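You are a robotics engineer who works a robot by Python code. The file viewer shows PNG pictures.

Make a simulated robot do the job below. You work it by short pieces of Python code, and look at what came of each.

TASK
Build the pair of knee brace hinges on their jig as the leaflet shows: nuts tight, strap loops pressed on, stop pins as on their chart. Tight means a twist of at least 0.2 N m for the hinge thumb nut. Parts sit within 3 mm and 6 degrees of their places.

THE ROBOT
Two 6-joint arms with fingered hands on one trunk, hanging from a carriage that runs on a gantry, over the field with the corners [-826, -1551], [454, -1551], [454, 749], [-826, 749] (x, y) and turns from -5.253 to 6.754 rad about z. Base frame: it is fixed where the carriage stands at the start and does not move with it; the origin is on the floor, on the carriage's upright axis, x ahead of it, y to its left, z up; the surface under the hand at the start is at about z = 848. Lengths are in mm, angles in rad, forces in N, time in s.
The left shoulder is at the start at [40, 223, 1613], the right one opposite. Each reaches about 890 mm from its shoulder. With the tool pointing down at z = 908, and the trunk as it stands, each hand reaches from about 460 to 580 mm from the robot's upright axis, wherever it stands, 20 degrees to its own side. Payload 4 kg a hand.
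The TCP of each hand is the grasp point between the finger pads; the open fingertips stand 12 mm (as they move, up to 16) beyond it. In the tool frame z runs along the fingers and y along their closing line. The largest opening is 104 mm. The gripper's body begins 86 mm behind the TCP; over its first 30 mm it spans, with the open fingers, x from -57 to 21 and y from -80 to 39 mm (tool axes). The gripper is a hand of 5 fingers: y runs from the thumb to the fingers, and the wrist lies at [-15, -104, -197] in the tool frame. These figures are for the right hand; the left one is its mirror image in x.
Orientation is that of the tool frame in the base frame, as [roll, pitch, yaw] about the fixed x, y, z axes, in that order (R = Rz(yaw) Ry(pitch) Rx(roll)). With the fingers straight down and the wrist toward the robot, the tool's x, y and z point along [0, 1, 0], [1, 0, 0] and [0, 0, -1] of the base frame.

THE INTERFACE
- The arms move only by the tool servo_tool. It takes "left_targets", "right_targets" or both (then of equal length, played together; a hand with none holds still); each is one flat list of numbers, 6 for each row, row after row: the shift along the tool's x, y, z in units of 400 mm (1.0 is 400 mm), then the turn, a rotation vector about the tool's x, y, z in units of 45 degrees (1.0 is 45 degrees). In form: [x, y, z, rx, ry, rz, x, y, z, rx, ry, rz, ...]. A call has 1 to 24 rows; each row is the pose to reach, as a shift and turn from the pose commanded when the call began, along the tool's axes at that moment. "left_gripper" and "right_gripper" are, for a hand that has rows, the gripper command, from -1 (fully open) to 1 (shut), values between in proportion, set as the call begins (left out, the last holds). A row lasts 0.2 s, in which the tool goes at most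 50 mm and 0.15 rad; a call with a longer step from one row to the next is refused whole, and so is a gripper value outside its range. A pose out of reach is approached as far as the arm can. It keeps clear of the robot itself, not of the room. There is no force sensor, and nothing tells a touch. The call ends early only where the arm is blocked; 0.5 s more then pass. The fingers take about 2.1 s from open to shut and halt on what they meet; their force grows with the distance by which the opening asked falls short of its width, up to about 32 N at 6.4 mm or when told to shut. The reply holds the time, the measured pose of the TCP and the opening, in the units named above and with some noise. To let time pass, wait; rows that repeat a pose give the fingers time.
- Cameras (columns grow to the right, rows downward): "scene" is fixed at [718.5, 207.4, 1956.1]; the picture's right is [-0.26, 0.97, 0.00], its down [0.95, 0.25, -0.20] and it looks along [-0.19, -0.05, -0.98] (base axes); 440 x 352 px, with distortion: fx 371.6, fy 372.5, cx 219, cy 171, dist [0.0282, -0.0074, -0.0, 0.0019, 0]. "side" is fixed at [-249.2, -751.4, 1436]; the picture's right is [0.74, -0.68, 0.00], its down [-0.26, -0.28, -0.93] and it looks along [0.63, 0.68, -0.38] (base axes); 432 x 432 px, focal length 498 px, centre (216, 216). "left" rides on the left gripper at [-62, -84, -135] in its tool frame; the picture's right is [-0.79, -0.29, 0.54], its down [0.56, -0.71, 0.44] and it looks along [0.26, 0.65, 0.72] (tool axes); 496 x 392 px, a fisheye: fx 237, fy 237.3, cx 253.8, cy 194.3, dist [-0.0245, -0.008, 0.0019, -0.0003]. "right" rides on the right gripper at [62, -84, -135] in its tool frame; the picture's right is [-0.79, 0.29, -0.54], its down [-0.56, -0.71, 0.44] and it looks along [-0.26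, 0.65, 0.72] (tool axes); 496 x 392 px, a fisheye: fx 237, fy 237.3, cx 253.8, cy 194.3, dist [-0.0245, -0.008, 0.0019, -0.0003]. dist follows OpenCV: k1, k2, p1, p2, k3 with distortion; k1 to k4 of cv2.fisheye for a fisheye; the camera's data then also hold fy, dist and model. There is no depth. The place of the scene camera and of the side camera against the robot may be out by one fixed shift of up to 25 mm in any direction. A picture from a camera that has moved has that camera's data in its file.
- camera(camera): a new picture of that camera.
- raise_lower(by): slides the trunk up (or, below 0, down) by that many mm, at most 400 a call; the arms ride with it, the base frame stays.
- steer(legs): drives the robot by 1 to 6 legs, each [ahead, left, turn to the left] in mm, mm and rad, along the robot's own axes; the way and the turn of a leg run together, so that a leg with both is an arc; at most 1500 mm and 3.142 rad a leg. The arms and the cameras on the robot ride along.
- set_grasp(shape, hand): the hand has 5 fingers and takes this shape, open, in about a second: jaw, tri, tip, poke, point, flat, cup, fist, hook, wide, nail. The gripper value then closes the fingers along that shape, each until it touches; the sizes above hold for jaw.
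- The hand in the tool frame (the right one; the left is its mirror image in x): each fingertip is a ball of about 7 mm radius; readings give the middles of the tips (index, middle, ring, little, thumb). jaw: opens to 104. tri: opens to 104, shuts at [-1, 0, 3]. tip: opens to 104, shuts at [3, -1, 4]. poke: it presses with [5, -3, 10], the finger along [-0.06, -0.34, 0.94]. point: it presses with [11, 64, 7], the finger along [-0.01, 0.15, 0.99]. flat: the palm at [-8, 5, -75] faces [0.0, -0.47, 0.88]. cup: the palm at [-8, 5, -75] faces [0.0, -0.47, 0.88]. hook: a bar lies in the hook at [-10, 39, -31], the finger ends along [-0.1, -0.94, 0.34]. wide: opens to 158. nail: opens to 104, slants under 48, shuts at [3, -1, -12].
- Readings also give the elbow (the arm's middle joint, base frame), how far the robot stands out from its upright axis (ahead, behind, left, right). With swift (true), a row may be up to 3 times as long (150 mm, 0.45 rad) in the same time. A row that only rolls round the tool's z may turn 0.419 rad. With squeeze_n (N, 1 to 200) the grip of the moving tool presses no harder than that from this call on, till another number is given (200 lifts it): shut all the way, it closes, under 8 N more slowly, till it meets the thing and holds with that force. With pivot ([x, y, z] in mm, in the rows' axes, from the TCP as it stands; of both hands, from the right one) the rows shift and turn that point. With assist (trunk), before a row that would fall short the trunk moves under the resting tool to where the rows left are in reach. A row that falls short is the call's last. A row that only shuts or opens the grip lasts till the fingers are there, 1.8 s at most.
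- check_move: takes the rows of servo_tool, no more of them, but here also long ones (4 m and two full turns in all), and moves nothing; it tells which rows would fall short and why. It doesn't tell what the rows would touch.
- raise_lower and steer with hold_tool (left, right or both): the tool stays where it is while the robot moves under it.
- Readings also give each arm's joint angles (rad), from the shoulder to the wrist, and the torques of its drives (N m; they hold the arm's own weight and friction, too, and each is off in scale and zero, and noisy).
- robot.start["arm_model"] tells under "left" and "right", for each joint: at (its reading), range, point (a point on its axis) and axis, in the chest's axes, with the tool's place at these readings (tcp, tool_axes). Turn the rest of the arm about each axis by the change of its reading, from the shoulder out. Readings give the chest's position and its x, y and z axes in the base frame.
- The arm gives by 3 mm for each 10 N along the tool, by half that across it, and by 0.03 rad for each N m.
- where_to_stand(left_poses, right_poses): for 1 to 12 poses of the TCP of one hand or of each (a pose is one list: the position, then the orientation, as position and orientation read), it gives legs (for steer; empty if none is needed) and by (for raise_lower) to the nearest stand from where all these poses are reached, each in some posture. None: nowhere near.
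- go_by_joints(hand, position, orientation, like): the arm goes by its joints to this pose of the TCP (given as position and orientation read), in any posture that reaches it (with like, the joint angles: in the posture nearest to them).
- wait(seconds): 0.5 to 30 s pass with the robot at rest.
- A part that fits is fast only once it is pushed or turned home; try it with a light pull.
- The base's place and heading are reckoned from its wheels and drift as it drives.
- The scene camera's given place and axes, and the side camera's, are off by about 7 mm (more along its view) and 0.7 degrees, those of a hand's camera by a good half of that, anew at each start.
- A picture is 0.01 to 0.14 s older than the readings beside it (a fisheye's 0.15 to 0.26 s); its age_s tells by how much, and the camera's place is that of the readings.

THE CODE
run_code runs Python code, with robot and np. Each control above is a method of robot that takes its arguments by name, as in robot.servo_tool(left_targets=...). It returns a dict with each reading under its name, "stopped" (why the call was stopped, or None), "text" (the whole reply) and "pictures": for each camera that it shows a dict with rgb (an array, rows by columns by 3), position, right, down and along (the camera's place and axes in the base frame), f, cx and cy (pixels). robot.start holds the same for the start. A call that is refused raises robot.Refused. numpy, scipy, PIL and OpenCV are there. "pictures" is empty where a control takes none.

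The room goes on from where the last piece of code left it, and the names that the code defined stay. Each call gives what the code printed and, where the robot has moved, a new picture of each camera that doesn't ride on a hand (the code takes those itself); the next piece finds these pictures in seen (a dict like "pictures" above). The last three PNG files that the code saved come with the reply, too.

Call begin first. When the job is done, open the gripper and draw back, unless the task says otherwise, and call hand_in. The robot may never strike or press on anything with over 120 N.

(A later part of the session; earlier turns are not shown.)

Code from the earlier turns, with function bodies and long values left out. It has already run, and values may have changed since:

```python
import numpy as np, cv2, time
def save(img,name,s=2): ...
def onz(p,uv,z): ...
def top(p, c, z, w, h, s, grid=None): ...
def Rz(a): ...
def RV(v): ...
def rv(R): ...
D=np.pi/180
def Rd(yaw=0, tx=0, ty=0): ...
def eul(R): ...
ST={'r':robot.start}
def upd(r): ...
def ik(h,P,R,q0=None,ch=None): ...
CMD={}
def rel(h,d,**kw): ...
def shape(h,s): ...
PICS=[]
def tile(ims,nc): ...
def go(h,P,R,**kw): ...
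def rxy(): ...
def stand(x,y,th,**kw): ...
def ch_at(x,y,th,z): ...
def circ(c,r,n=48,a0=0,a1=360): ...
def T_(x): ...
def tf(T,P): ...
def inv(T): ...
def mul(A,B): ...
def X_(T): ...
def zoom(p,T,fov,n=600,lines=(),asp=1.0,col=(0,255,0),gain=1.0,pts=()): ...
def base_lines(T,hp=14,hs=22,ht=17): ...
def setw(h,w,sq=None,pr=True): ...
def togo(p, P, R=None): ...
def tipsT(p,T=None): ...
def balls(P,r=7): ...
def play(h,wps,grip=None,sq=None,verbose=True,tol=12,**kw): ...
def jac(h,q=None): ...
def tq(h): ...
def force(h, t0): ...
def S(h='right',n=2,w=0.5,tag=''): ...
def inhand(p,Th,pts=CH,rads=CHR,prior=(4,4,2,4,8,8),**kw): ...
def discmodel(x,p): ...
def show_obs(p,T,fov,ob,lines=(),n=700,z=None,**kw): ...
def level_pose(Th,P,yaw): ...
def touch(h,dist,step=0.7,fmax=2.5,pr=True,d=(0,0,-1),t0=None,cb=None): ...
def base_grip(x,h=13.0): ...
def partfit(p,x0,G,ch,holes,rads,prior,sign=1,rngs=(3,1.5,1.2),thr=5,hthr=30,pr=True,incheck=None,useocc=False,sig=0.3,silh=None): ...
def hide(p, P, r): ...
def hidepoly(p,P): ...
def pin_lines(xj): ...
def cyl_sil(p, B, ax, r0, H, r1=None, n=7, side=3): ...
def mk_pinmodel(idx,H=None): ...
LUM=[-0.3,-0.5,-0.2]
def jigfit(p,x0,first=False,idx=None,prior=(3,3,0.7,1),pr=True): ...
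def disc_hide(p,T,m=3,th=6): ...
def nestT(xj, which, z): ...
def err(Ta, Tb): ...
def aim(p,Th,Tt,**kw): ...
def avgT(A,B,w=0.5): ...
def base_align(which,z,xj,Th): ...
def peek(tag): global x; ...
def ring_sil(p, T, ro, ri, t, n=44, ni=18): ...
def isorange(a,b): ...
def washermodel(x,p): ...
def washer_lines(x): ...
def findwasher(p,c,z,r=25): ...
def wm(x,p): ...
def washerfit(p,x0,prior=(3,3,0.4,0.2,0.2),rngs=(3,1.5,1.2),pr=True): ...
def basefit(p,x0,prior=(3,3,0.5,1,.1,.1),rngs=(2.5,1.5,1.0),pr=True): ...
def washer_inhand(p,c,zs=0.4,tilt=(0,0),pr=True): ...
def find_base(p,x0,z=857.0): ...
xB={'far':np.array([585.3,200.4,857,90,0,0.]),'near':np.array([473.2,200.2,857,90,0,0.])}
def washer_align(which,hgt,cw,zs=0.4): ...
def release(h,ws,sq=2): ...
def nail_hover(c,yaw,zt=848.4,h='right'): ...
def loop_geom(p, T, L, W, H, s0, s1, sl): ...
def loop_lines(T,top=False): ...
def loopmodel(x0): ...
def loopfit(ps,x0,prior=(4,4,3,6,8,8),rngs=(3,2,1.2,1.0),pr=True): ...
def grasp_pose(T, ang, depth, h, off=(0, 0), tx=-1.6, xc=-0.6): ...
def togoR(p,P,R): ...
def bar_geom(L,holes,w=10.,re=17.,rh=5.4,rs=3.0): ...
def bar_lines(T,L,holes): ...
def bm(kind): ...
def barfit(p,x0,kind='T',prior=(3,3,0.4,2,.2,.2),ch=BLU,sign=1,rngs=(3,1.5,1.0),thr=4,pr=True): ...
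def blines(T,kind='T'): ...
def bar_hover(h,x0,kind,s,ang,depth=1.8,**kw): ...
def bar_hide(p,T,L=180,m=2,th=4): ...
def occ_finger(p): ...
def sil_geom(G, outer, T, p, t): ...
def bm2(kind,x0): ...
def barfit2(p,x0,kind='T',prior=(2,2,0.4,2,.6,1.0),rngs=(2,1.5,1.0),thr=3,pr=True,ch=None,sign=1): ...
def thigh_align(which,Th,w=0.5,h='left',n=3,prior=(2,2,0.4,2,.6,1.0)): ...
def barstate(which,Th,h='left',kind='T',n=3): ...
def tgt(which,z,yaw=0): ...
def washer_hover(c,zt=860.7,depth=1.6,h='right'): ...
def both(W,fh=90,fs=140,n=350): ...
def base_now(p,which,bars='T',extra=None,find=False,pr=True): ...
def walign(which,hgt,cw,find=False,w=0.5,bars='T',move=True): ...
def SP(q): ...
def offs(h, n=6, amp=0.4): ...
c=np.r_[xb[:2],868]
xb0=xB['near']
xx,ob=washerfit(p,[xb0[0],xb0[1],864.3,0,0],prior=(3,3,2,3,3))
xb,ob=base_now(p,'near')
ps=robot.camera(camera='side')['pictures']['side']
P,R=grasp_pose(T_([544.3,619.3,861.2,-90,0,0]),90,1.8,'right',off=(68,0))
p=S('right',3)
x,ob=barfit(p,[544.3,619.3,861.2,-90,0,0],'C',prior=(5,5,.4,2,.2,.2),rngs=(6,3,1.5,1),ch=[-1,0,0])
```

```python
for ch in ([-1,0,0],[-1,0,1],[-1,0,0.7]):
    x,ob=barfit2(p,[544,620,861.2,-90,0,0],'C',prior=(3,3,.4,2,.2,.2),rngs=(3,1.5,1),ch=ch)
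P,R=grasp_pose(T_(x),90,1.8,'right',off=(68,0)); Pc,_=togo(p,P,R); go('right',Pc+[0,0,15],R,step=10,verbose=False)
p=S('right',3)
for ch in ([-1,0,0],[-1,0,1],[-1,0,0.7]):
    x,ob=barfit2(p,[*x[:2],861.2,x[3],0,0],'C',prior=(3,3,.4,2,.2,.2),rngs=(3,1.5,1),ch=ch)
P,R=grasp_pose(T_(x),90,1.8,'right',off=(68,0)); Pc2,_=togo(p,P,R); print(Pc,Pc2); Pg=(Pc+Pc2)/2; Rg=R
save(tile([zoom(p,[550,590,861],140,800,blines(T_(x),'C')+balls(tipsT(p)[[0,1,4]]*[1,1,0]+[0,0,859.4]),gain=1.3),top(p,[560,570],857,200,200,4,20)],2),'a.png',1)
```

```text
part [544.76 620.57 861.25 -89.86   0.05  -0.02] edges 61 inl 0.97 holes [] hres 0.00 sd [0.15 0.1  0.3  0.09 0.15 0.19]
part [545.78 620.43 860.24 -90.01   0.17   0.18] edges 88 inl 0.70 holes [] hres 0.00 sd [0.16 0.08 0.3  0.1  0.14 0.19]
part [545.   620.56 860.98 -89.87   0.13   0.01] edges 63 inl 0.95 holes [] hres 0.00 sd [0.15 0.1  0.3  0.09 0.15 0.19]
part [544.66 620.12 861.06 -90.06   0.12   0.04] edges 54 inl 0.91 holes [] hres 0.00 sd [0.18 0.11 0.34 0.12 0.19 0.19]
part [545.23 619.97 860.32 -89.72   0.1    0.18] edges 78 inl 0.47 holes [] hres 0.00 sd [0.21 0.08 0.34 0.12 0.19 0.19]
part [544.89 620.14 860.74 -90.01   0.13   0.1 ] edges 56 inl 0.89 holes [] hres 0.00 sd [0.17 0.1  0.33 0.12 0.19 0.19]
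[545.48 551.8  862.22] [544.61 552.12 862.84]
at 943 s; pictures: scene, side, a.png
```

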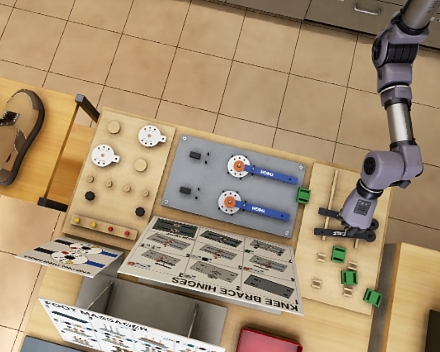

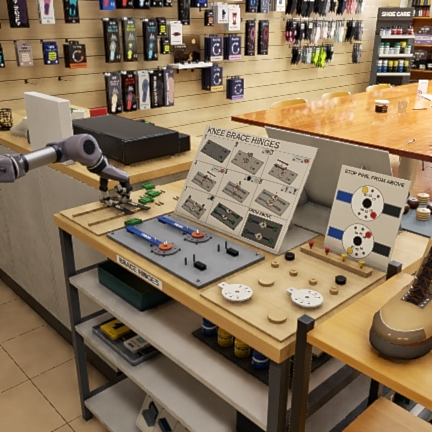

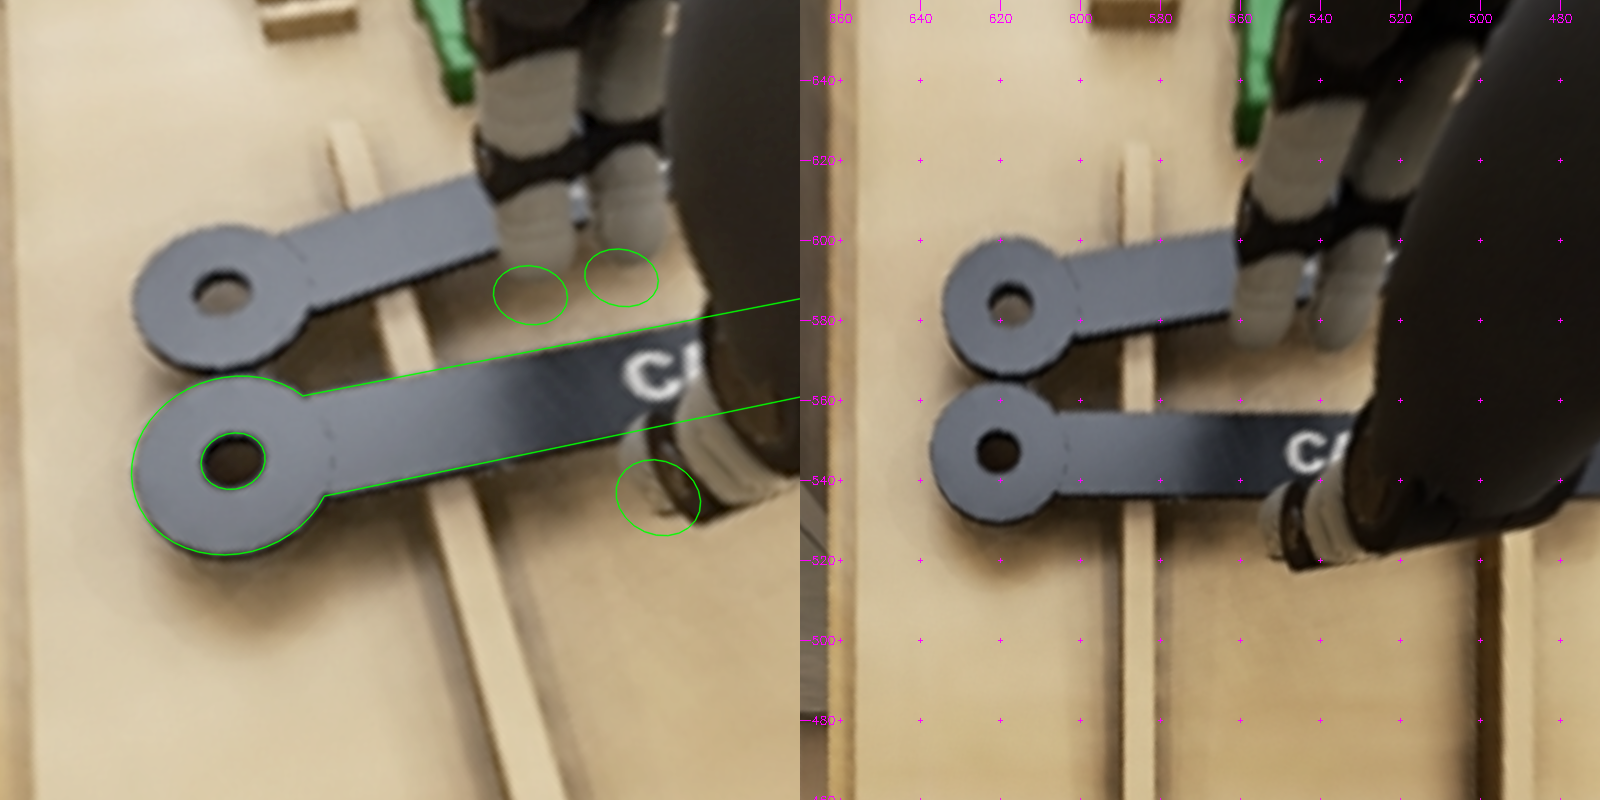

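```python
def calf_pick(x,Pg,Rg):
    go('right',Pg+[0,0,4],Rg,step=8,verbose=False)
    touch('right',4,1.0,2.5)
    p=S('right',2); x1,ob=barfit2(p,[*x[:2],861.2,x[3],0,0],'C',prior=(3,3,.4,2,.2,.2)); print('ball z vs top',tipsT(p)[[0,1,4],2]-x1[2], 'T',p['T'][0])
    play('right',[CMD['right']],grip=1,sq=10,verbose=False); upd(robot.wait(seconds=0.6)); print(ST['r']['right_width'],ST['r']['right_fingertips'])
    rel('right',[0,0,10],step=4,verbose=False)
    p=S('right',3); x2,ob=barfit2(p,[x1[0],x1[1],x1[2]+10,x1[3],0,0],'C',prior=(3,3,.6,3,1,1),rngs=(4,2.5,1.5,1)); Th=mul(inv(p['T']),T_(x2)); print(Th[0])
    return p,x2,Th
p,x2,ThC=calf_pick(x,Pg,Rg)
a=zoom(p,[550,590,871],140,700,blines(T_(x2),'C'),gain=1.3)
rel('right',[-15,0,35],step=8,verbose=False)
p=S('right',3); x2,ob=barfit2(p,X_(mul(p['T'],ThC)),'C',prior=(3,3,.6,3,1,1),rngs=(3,1.5,1)); T2=mul(inv(p['T']),T_(x2)); print(T2[0]); ThC=avgT(ThC,T2)
save(tile([a,zoom(p,x2[:3]-[0,30,0],140,700,blines(T_(x2),'C'),gain=1.3)],2),'a.png',1)
```

```text
touch 865.5:1.4 864.5:0.8 863.5:-1.3 862.5:-0.9 F [ 0.77  0.1  -0.9 ] read [544.9 552.1 862.2] 
part [544.85 619.86 861.06 -89.99   0.05   0.04] edges 46 inl 0.93 holes [] hres 0.00 sd [0.19 0.1  0.34 0.17 0.19 0.19]
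ball z vs top [-1.5  -2.05 -1.38] T [544.79 553.04 862.92]
15.2 [[6.9, 14.7, 3.8], [-9.3, 13.5, 4.3], [-25.6, -6.9, -62.0], [-42.2, -10.3, -67.0], [-0.2, -16.0, 2.8]]
part [545.25 620.08 871.11 -89.79  -0.4    0.17] edges 37 inl 0.86 holes [] hres 0.00 sd [0.28 0.11 0.51 0.44 0.71 0.71]
[66.48  0.07  1.44]
part [528.86 619.24 906.27 -90.32  -1.3   -0.56] edges 46 inl 0.83 holes [] hres 0.00 sd [0.26 0.1  0.47 0.41 0.69 0.69]
[66.46 -0.01  1.28]
at 952 s; pictures: scene, side, a.png
```

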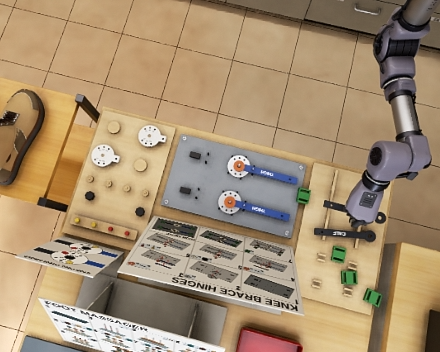

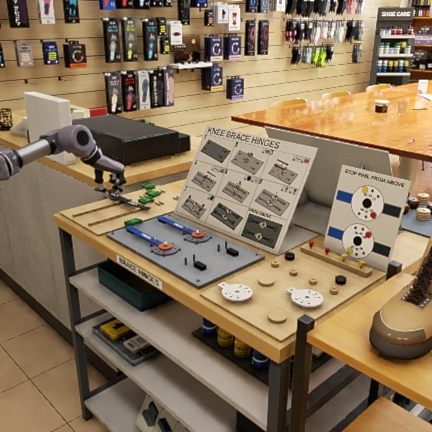

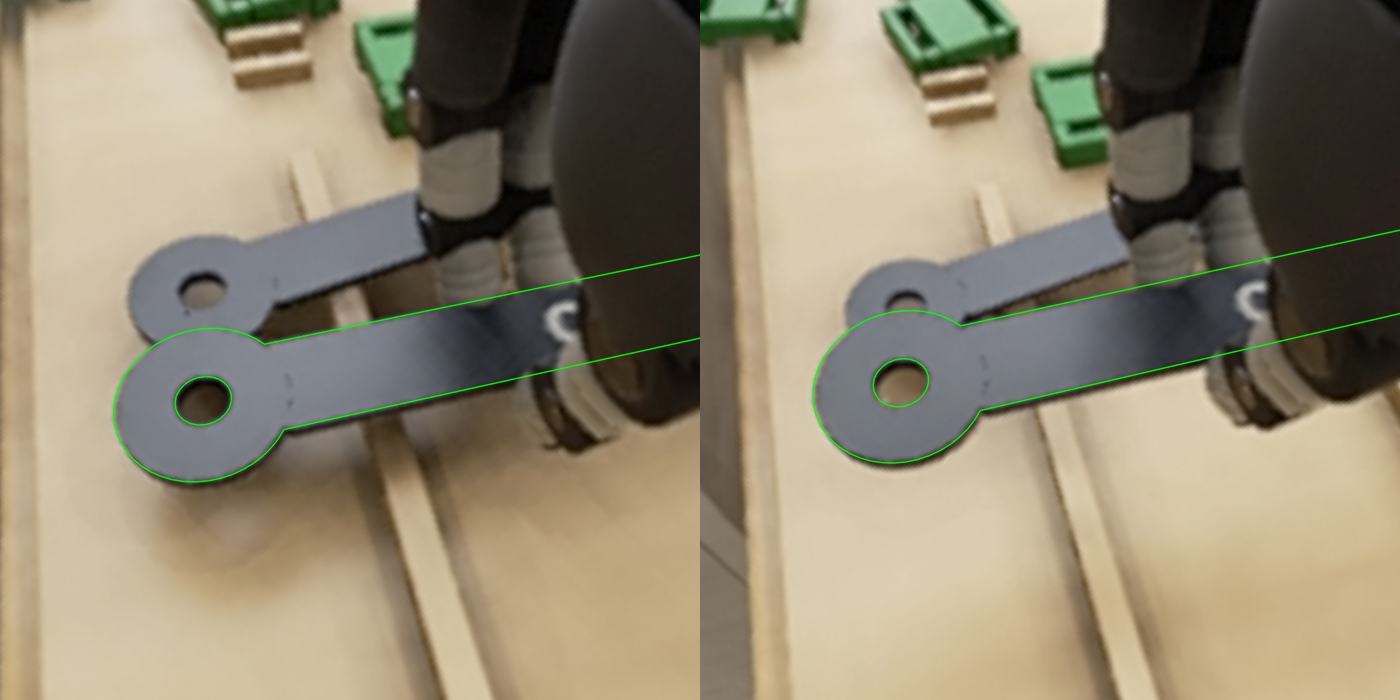

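```python
xx=X_(mul(p['T'],ThC)); xx[4:]*=0.5; ThC=mul(inv(p['T']),T_(xx)); print(ThC[0])
def calign(which,Th,hgt,find=False,move=True,fitbar=False):
    p=S('right',3); Tb=mul(p['T'],Th)
    x,obb=barfit2(p,X_(Tb),'C',prior=(2,2,1.0,1,1,1),rngs=(2,1.2,1),ch=LUM,sign=0,pr=False)
    bar_hide(p,Tb,L=160); xb,ob=base_now(p,which,'T',find=find,pr=False)
    T=T_([*xb[:3],xb[3]+180,0,0]); e=err(Tb,T); print('nominal vs base',e,'| fit',err(T_(x),T),'n',ob[2].sum(),xb[:4])
    if move:
        Pc,Rc=aim(p,Th,T_([*xb[:2],xb[2]+hgt,xb[3]+180,0,0])); go('right',Pc,Rc,step=5,verbose=False)
    return p,x,xb
rel('right',[0,0,10],verbose=False)
stand(8,280,15*D)
P,R=level_pose(ThC,[585.8,199.8,896],-90); go('right',P+[0,0,15],R,step=15,verbose=False); go('right',P,R,step=10)
p,x,xb=calign('far',ThC,28,find=True,move=False)
c=np.r_[xb[:2],870]
save(tile([zoom(p,c-[0,20,0],130,700,gain=1.3),zoom(p,c-[0,20,0],130,700,blines(mul(p['T'],ThC),'C')+base_lines(T_(xb),12,21,16),gain=1.3)],2),'a.png',1)
save(p['rgb'],'b.png',2)
```

```text
[66.47  0.03  1.36]
drive None [2.4, 281.5, 0.248] [5.1, 280.8, 1422.8]
right at [586.4 134.2 896.4] dev [ 0.45  0.88 -0.24] rotdev(deg) [0.07 0.09 0.07] w 15.2 t 957.4
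nominal vs base [-0.7   1.31 38.93  0.11  0.09 -0.53] | fit [-0.7   1.36 38.89  0.61 -0.17 -0.11] n 73 [585.84 199.38 857.4   90.54]
at 958 s; pictures: scene, side, a.png, b.png
```

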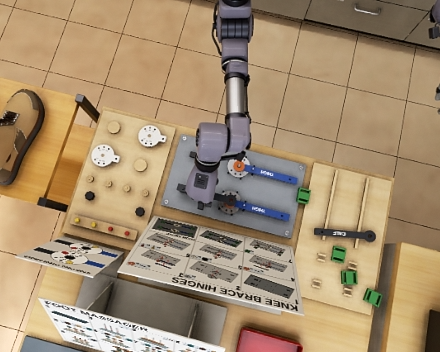

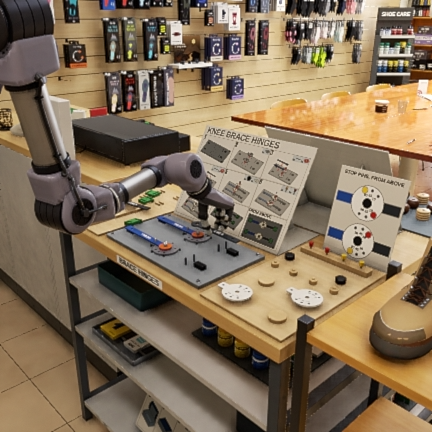

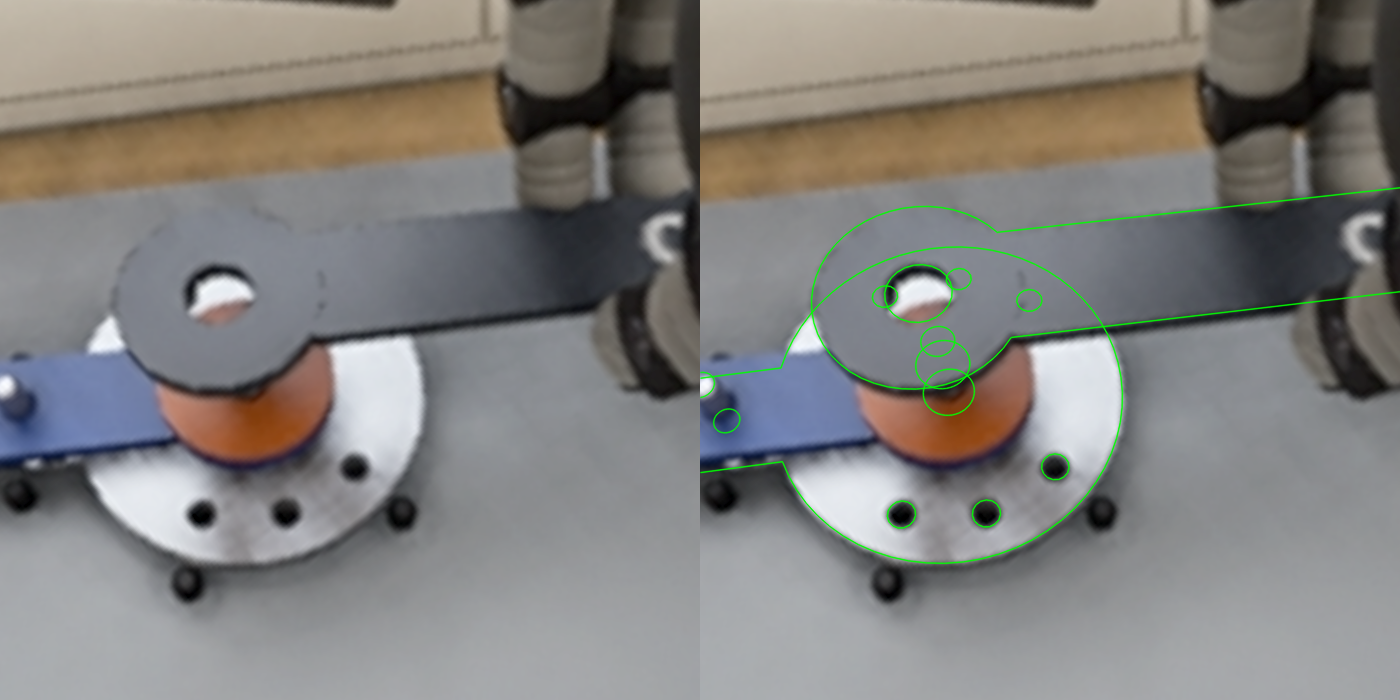

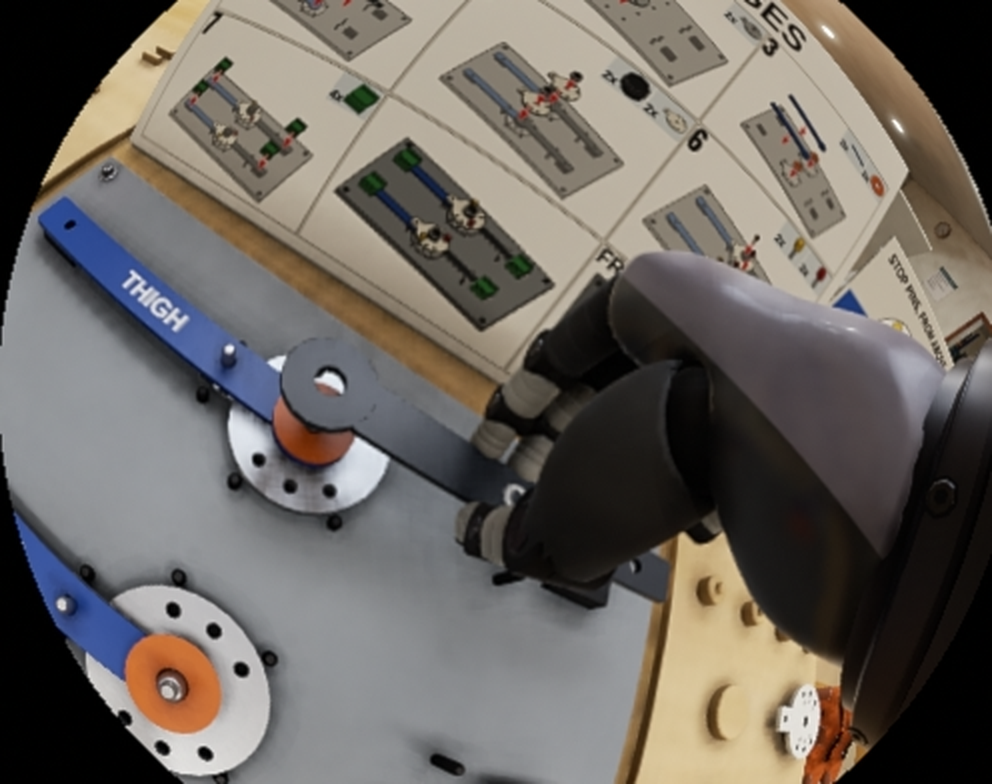

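```python
Tb=mul(p['T'],ThC); q=SP(PICS[-1]); xn,ob=base_now(q,'near','T',find=True); d=xb[:2]-xn[:2]; yawJ=np.arctan2(d[1],d[0])/D; print('jig yaw',yawJ,np.hypot(*d))
TJ=T_([*xb[:2],850.7,yawJ,0,0])
pins=[tf(TJ,circ([s*13.5,-97,z],2.5,12)) for s in (1,-1) for z in (0,20)]
save(tile([zoom(p,tf(Tb,[130,0,-10]),120,700,gain=1.6),zoom(p,tf(Tb,[130,0,-10]),120,700,blines(Tb,'C')+pins,gain=1.6)],2),'a.png',1)
```

```text
part [472.57 199.13 857.73  89.46  -0.01   0.01] edges 87 inl 1.00 holes [] hres 0.00 sd [0.04 0.04 0.22 0.15 0.1  0.1 ]
jig yaw 0.12720719709077855 113.26488879833559
at 958 s; pictures: a.png
```

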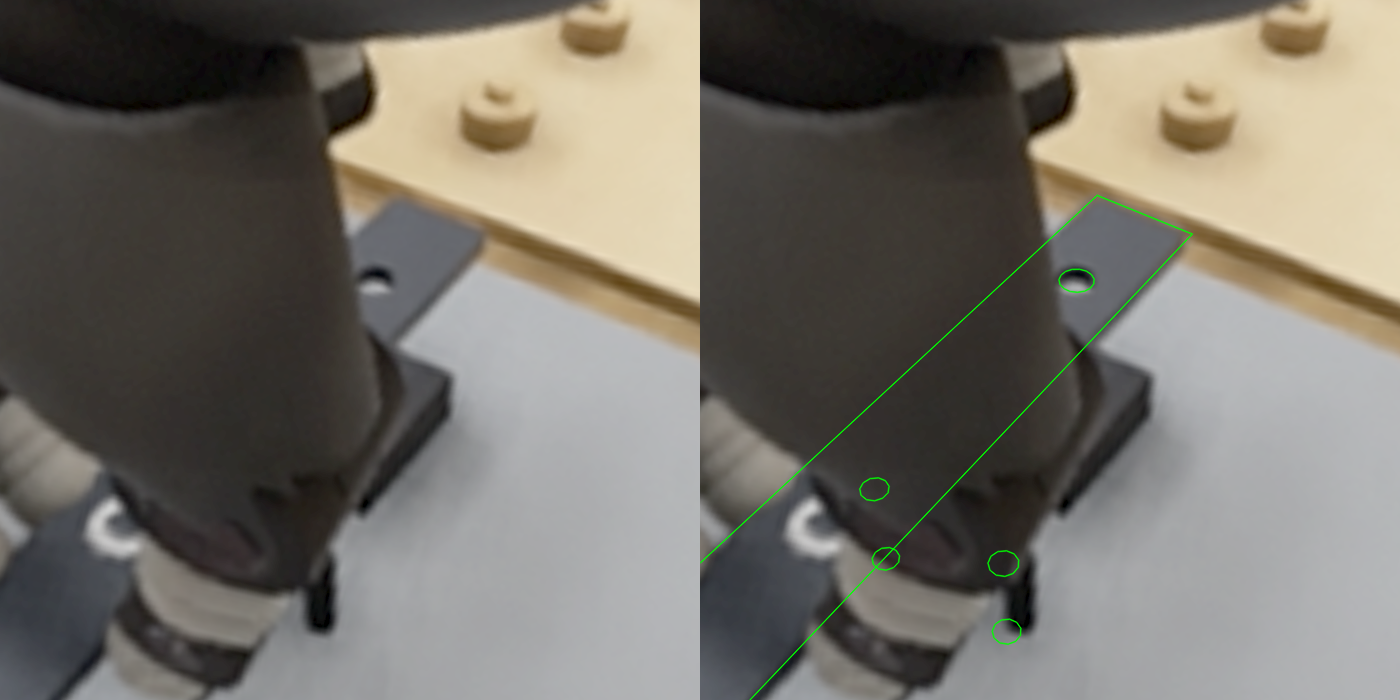

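```python
ims=[]
L=[q for q in PICS if q['h']=='left'][-20:]
for q in L:
    if 885<q['tool'][0][2]<900 and abs(q['tool'][0][1]-277)<10: print(q['id'],q['tool'][0])
qs=[SP(q) for q in L if 885<q['tool'][0][2]<895 and abs(q['tool'][0][1]-277)<10]
for q,w in [(qs[0],'far'),(qs[-1],'near')]:
    keep=xB[w].copy(); xq,_=base_now(q,w,'T',find=True); xB[w]=keep
    im=top(q,[xq[0],xq[1]-110],850.7,90,90,7,10); print(q['id'],xq)
    for s in (1,-1): cv2.circle(im,(int(315-7*13),int(315-7*s*13.5)),18,(0,255,0),1)
    ims.append(im)
save(tile(ims,2),'a.png',1)
```

```text
192 [586.4 277.2 894. ]
198 [473.6 278.9 895.6]
199 [474.  276.1 887.2]
200 [471.6 275.9 885.1]
206 [474.  275.1 893.5]
part [585.75 199.21 857.83  90.23  -0.    -0.03] edges 134 inl 0.97 holes [] hres 0.00 sd [0.08 0.05 0.16 0.14 0.09 0.09]
192 [585.75 199.21 857.83  90.23  -0.    -0.03]
part [473.45 198.63 857.91  89.74  -0.02  -0.02] edges 135 inl 0.93 holes [] hres 0.00 sd [0.08 0.05 0.16 0.14 0.09 0.09]
206 [473.45 198.63 857.91  89.74  -0.02  -0.02]
at 958 s; pictures: a.png
```

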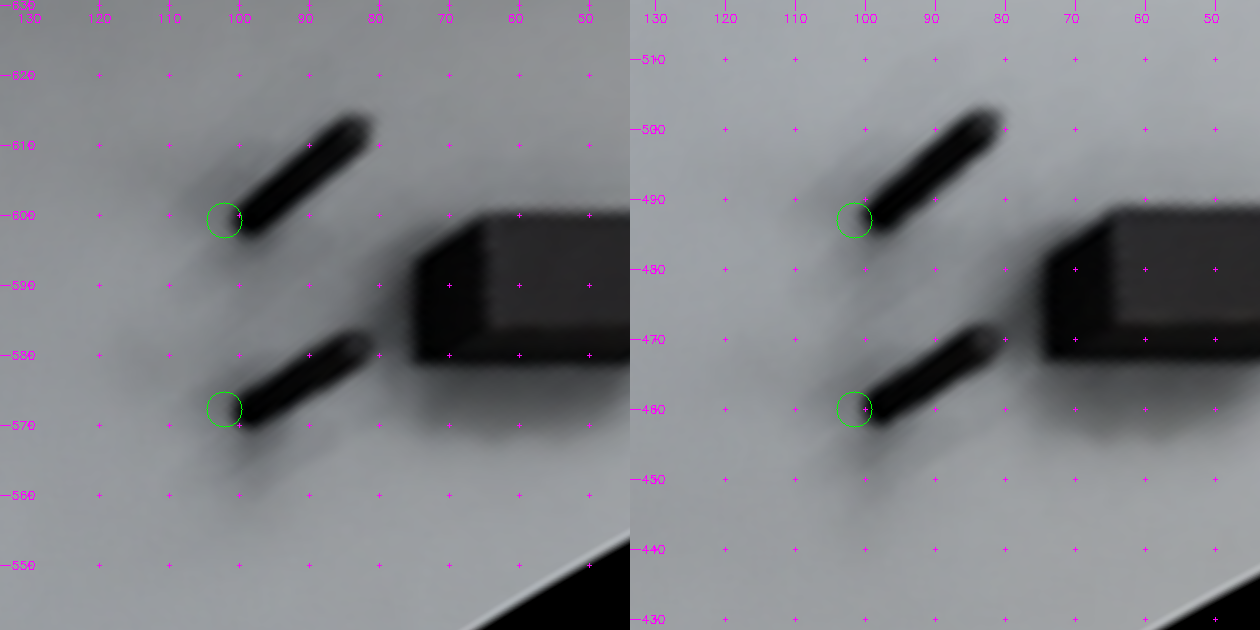

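```python
def calign(which,Th,hgt,find=False,move=True,gain=1.0):
    p=S('right',3); Tb=mul(p['T'],Th)
    x,obb=barfit2(p,X_(Tb),'C',prior=(2,2,1.5,1,1.5,1),rngs=(2,1.2,1),ch=LUM,sign=0,pr=False)
    bar_hide(p,Tb,L=160); xb,ob=base_now(p,which,'T',find=find,pr=False)
    T=T_([*xb[:3],yawJ-90,0,0]); e=err(Tb,T); print('nominal vs base',e,'| fit',err(T_(x),T),'n',ob[2].sum(),xb[:4])
    if move:
        Pc,Rc=aim(p,Th,T_([*xb[:2],xb[2]+hgt,yawJ-90,0,0])); c0=p['cmd']
        Pc[:2]=c0[0][:2]+gain*(Pc[:2]-c0[0][:2]); Rc=RV(gain*rv(Rc@c0[1].T))@c0[1]
        go('right',Pc,Rc,step=5,verbose=False)
    return p,x,xb
p,x,xb=calign('far',ThC,28)
p,x,xb=calign('far',ThC,27,gain=0.6)
t0=tq('right'); touch('right',6,1,2.5)
p,x,xb=calign('far',ThC,20.5,gain=0.6); a=zoom(p,c-[0,20,0],110,700,gain=1.3)
touch('right',4.2,0.7,2.5)
p,x,xb=calign('far',ThC,20.5,move=False)
save(tile([a,zoom(p,c-[0,20,0],110,700,gain=1.3)],2),'a.png',1)
```

```text
nominal vs base [-0.72  1.21 38.97  0.11  0.08 -0.12] | fit [-0.82  1.26 39.06  1.05 -0.04  0.58] n 73 [585.86 199.41 857.37  90.58]
nominal vs base [ 0.98  0.23 28.68  0.09  0.09 -0.07] | fit [ 1.49  0.66 27.89 -0.04 -0.05 -0.1 ] n 73 [586.48 200.25 857.16  90.71]
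touch 883.2:0.1 882.2:1.1 881.2:2.0 880.2:1.1 879.2:-1.3 878.2:0.6 F [-1.11 -0.11  0.58] read [586.4 133.2 878.4] 
nominal vs base [ 0.04  0.21 20.11  0.07  0.09 -0.07] | fit [ 1.19  0.58 20.22  0.17  1.2  -0.34] n 89 [585.82 199.78 857.47  90.52]
touch 878.0:-3.5 877.3:-0.8 876.6:-0.1 875.9:0.6 875.2:-0.7 874.5:0.4 F [-0.07 -0.4   0.41] read [584.6 132.5 875.7] 
nominal vs base [-1.13 -0.02 16.81  0.07  0.04 -0.03] | fit [ 0.87  0.63 16.47 -0.4   0.77 -1.39] n 96 [585.7  199.82 858.24  90.5 ]
at 968 s; pictures: scene, side, a.png
```

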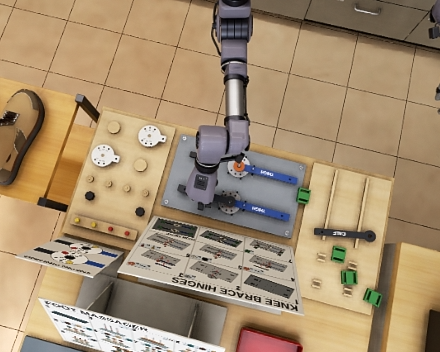

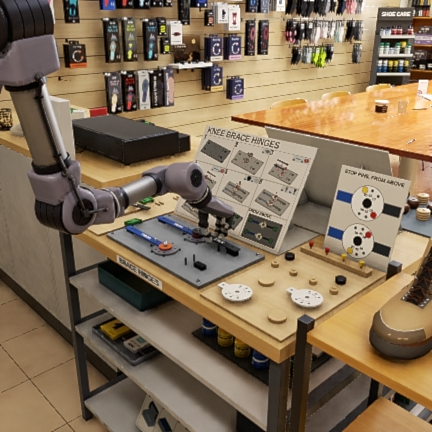

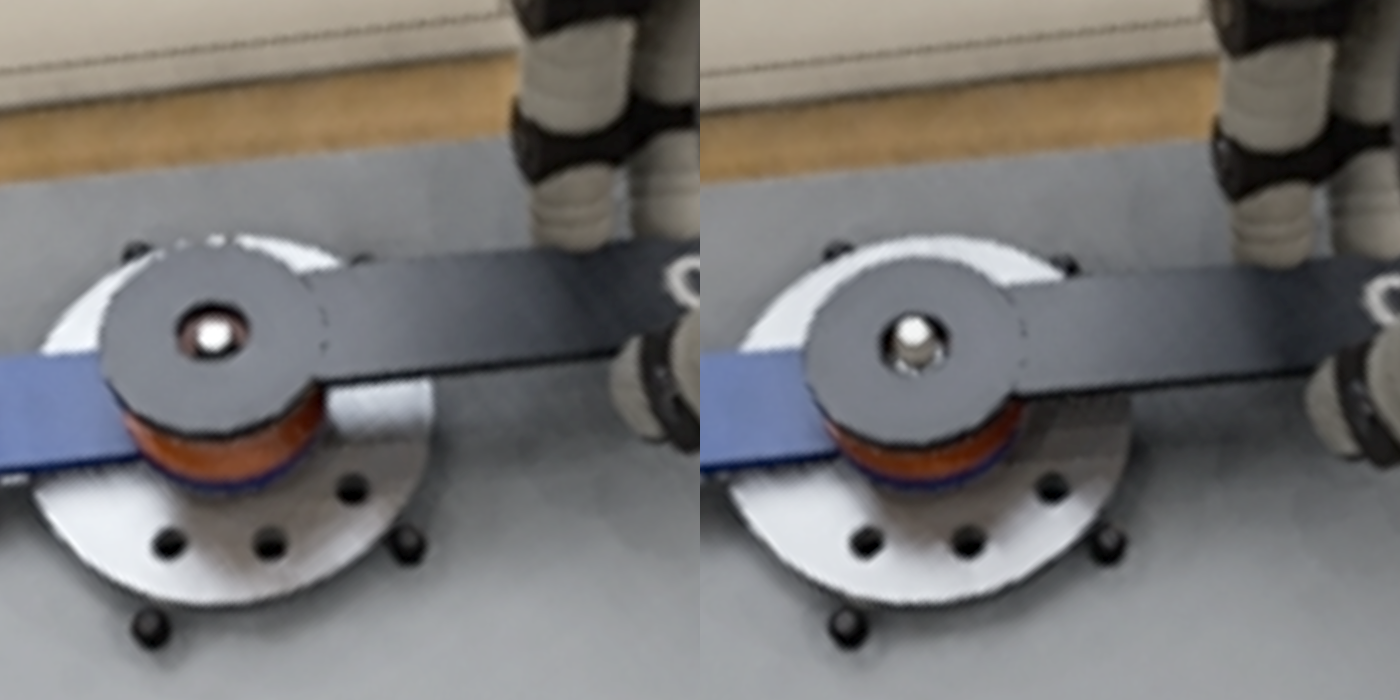

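```python
rel('right',[0.3,0,0],verbose=False)
hit=touch('right',3.5,0.7,2.5)
p,x,xb=calign('far',ThC,20.5,move=False); a=zoom(p,c-[0,20,0],110,700,blines(mul(p['T'],ThC),'C')[1:2],gain=1.3)
if not hit: hit=touch('right',3.5,0.7,2.5)
p,x,xb=calign('far',ThC,20.5,move=False)
save(tile([a,zoom(p,c-[0,20,0],110,700,blines(mul(p['T'],ThC),'C'),gain=1.3)],2),'a.png',1)
```

```text
touch 873.8:1.8 873.1:3.0 F [-2.82  0.3   3.  ] read [586.1 133.  875.8] HIT
nominal vs base [-0.41  0.33 15.2   0.07  0.1  -0.08] | fit [ 1.84  0.89 15.35  0.55  0.47 -1.37] n 95 [586.25 199.32 858.25  90.33]
nominal vs base [-0.49  0.32 15.14  0.08  0.1  -0.08] | fit [ 1.7   0.83 15.34  0.71  0.53 -1.25] n 96 [586.25 199.33 858.3   90.44]
at 970 s; pictures: scene, side, a.png
```

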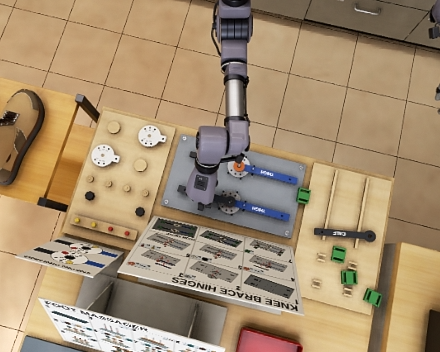

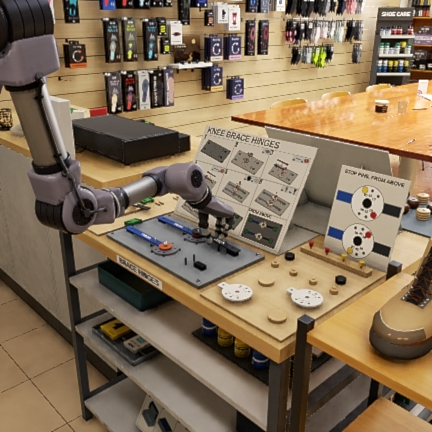

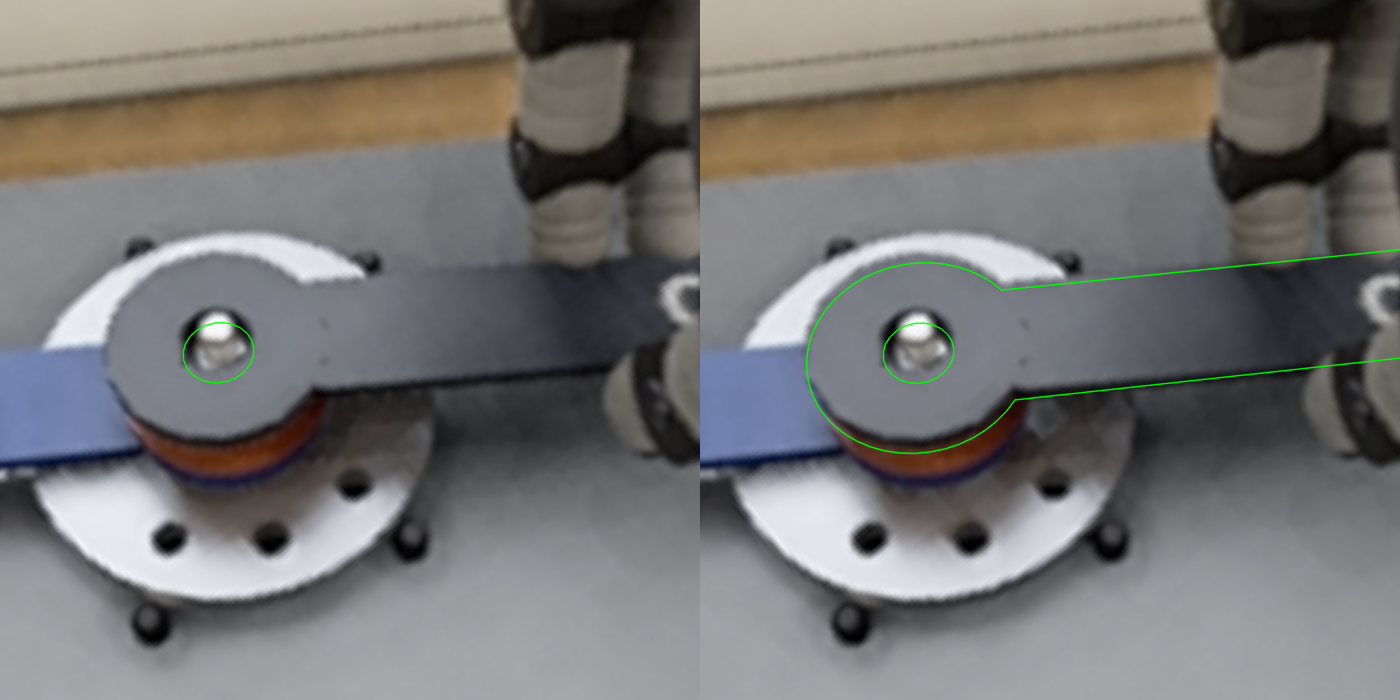

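```python
Tb=mul(p['T'],ThC); TJ=T_([*xb[:2],850.7,yawJ,0,0])
pins=[tf(TJ,circ([s*13.5,-100,z],2.5,12)) for s in (1,-1) for z in (0,24)]
ps=robot.camera(camera='side')['pictures']['side']
save(tile([zoom(p,tf(Tb,[125,0,-5]),120,700,gain=1.6),zoom(p,tf(Tb,[125,0,-5]),120,700,blines(Tb,'C')+pins,gain=1.6)],2),'a.png',1)
save(zoom(ps,[585,120,865],240,900,gain=1.5,asp=0.6),'b.png',1)
print(ST['r']['right_fingertips'],ST['r']['right_width'])
```

```text
[[6.9, 14.7, 3.8], [-9.8, 13.4, 4.3], [-27.2, -3.6, -65.1], [-43.0, -6.9, -70.1], [0.2, -15.8, 2.6]] 14.3
at 970 s; pictures: a.png, b.png
```

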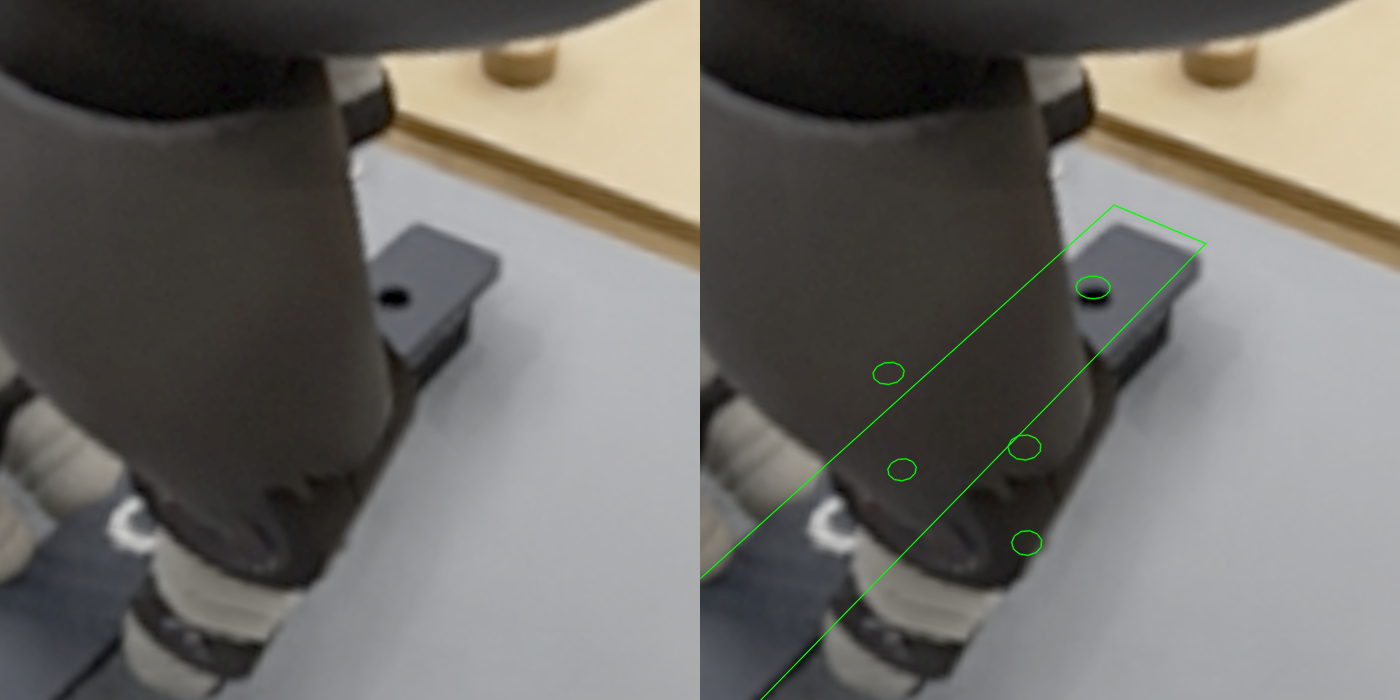

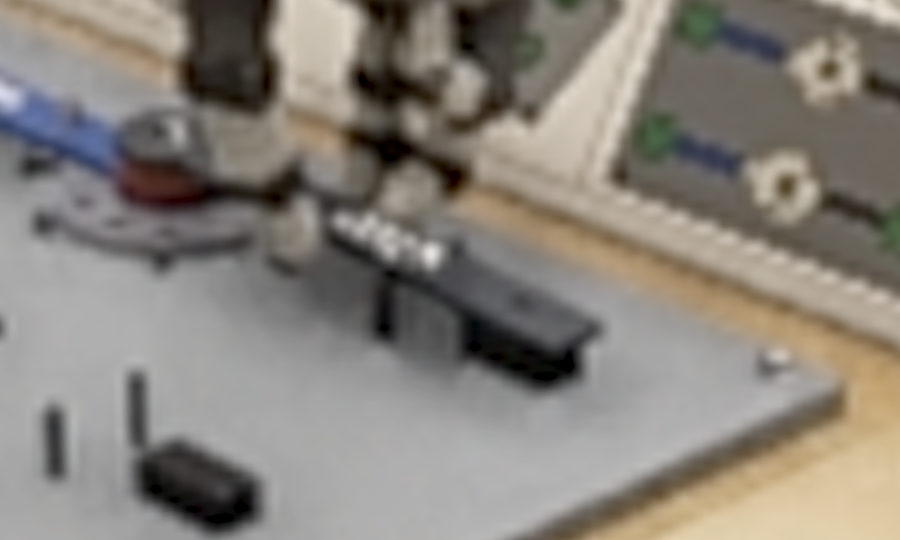

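```python
rel('right',[0.7,0,0],verbose=False); print(force('right',t0))
touch('right',2.1,0.7,6,t0=t0)
p,x,xb=calign('far',ThC,20.5,move=False); a=zoom(p,c-[0,20,0],110,700,blines(mul(p['T'],ThC),'C')[1:2],gain=1.3)
save(a,'a.png',1)
```

```text
[-3.19  0.74  2.35]
touch 872.4:1.3 871.7:2.3 871.0:0.4 F [-1.72 -0.2   0.42] read [586.1 132.9 870.4] 
nominal vs base [ 0.15 -0.2  13.35  0.07  0.07 -0.03] | fit [ 3.6   0.06 10.05  0.06  2.06  0.29] n 102 [584.73 200.5  857.54  90.58]
at 972 s; pictures: scene, side, a.png
```

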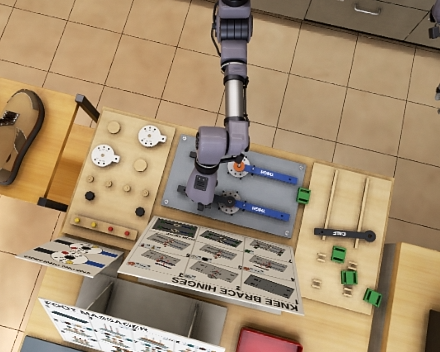

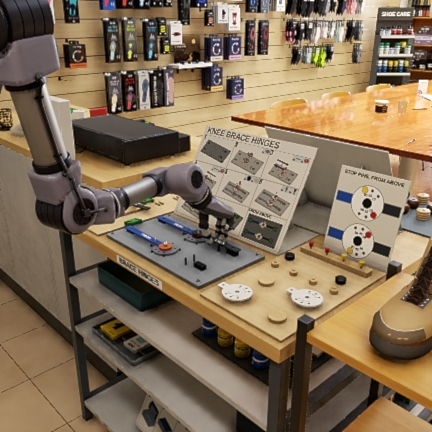

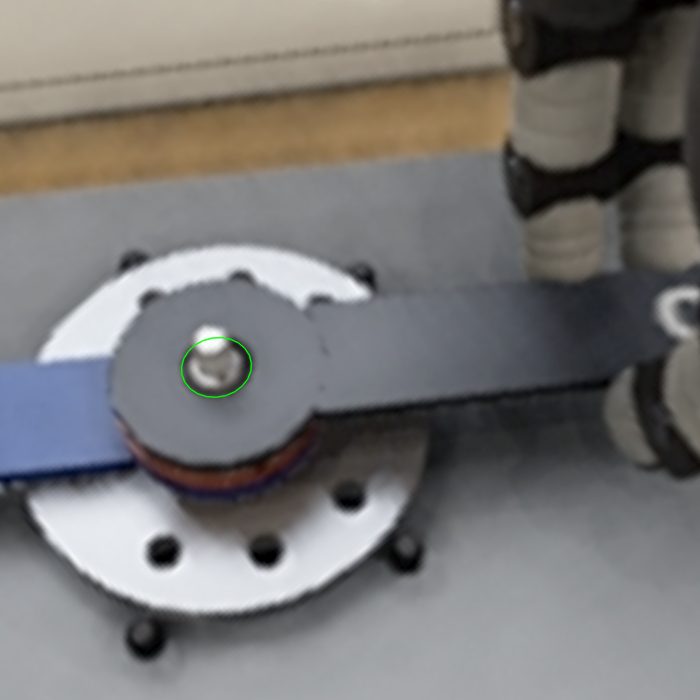

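```python
hit=touch('right',4.2,0.7,2.5,t0=t0)
p,x,xb=calign('far',ThC,20.5,move=False); a=zoom(p,c-[0,20,0],110,700,gain=1.3)
release('right',[18,22,31])
rel('right',[0,0,12],step=6,verbose=False); rel('right',[0,0,18],verbose=False)
p=S('right',3); xb,ob=base_now(p,'far','TC')
save(tile([a,zoom(p,c-[0,20,0],110,700,blines(T_([*xb[:2],xb[2]+11,yawJ-90,0,0]),'C')[:1],gain=1.3)],2),'a.png',1)
```

```text
touch 870.3:1.3 869.6:2.6 F [-2.46  0.53  2.63] read [585.8 133.6 869.8] HIT
nominal vs base [ 0.25  0.08 10.87  0.09  0.09 -0.07] | fit [ 0.8   0.73 10.12 -0.77  0.44 -0.57] n 105 [585.7  200.02 858.05  90.57]
part [586.14 198.56 858.17  90.64   0.01  -0.04] edges 115 inl 0.98 holes [] hres 0.00 sd [0.08 0.05 0.19 0.14 0.1  0.1 ]
at 980 s; pictures: scene, side, a.png
```

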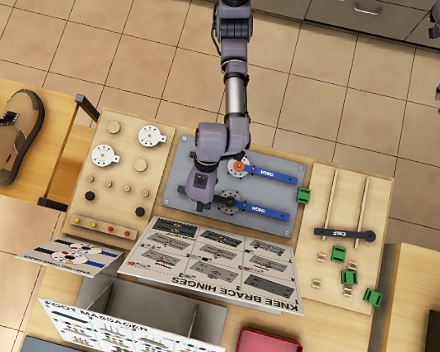

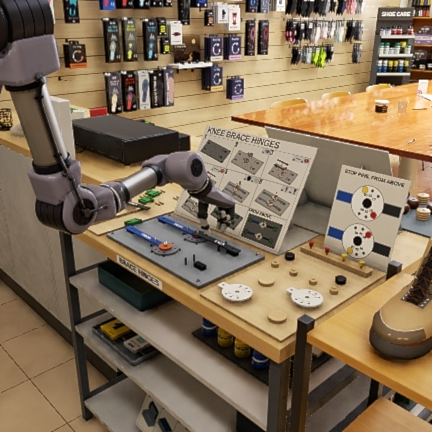

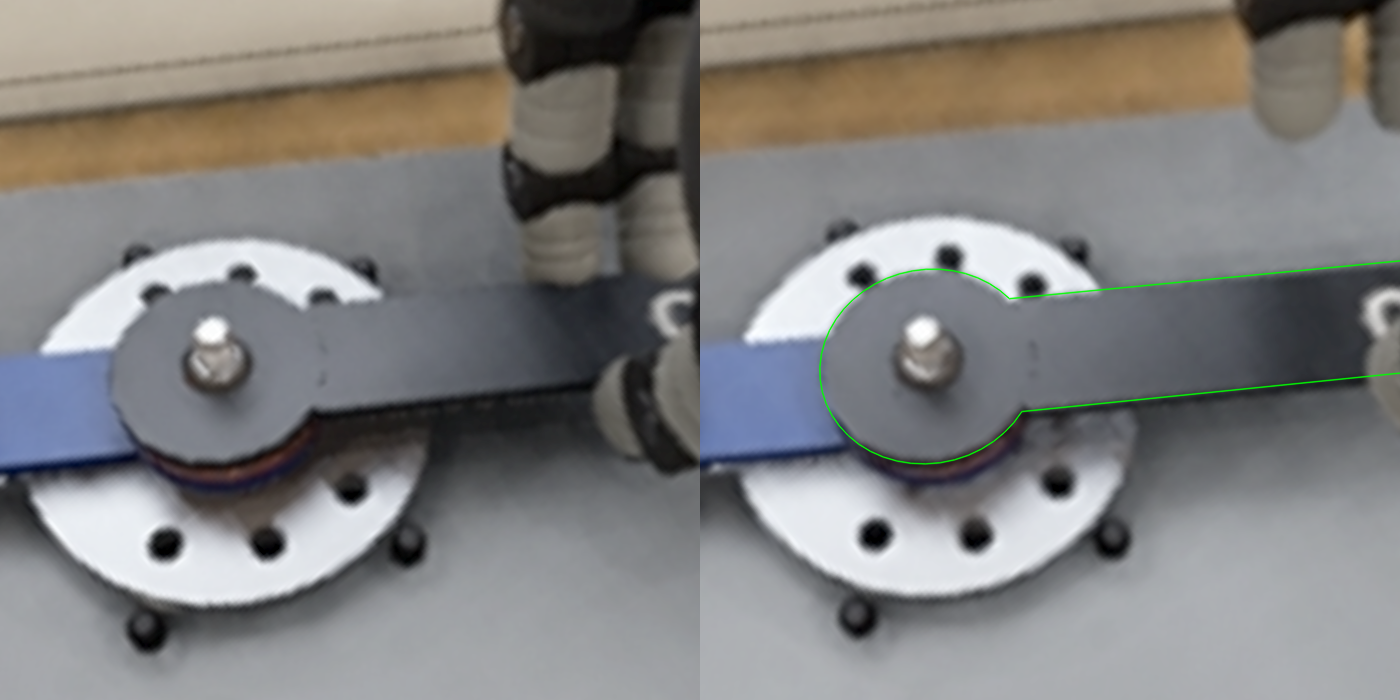

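```python
setw('right',31,sq=200,pr=False)
rel('right',[0,0,35],verbose=False)
stand(10,700,rxy()[2])
x0=[580.6,617,861.2,-80.4,0,0]
P,R=grasp_pose(T_(x0),90,1.8,'right',off=(68,0))
go('right',P+[0,0,60],R,verbose=False); go('right',P+[0,0,38],R,verbose=False)
p=S('right',3); x,ob=barfit2(p,x0,'C',prior=(5,5,.4,2,.2,.2),rngs=(5,3,1.5,1))
P,R=grasp_pose(T_(x),90,1.8,'right',off=(68,0)); Pc,_=togo(p,P,R); go('right',Pc+[0,0,15],R,step=10,verbose=False)
p=S('right',3); x,ob=barfit2(p,[*x[:2],861.2,x[3],0,0],'C',prior=(3,3,.4,2,.2,.2),rngs=(3,1.5,1))
P,R=grasp_pose(T_(x),90,1.8,'right',off=(68,0)); Pc2,_=togo(p,P,R); print(Pc,Pc2); Pg=(Pc+Pc2)/2; Rg=R
save(tile([zoom(p,[590,590,861],160,700,blines(T_(x),'C')+balls(tipsT(p)[[0,1,4]]*[1,1,0]+[0,0,859.4]),gain=1.3),cv2.resize(p['rgb'],None,fx=1.7,fy=1.7)],2),'a.png',1)
```

```text
drive None [4.5, 701.3, 0.255] [8.3, 699.7, 1422.3]
part [580.39 617.53 861.49 -80.26  -0.    -0.04] edges 70 inl 0.96 holes [] hres 0.00 sd [0.14 0.11 0.29 0.09 0.14 0.19]
part [580.56 617.26 861.36 -80.32   0.06  -0.02] edges 66 inl 0.91 holes [] hres 0.00 sd [0.17 0.11 0.31 0.12 0.19 0.19]
[592.02 549.75 862.06] [592.6 549.8 861.5]
at 988 s; pictures: scene, side, a.png
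```

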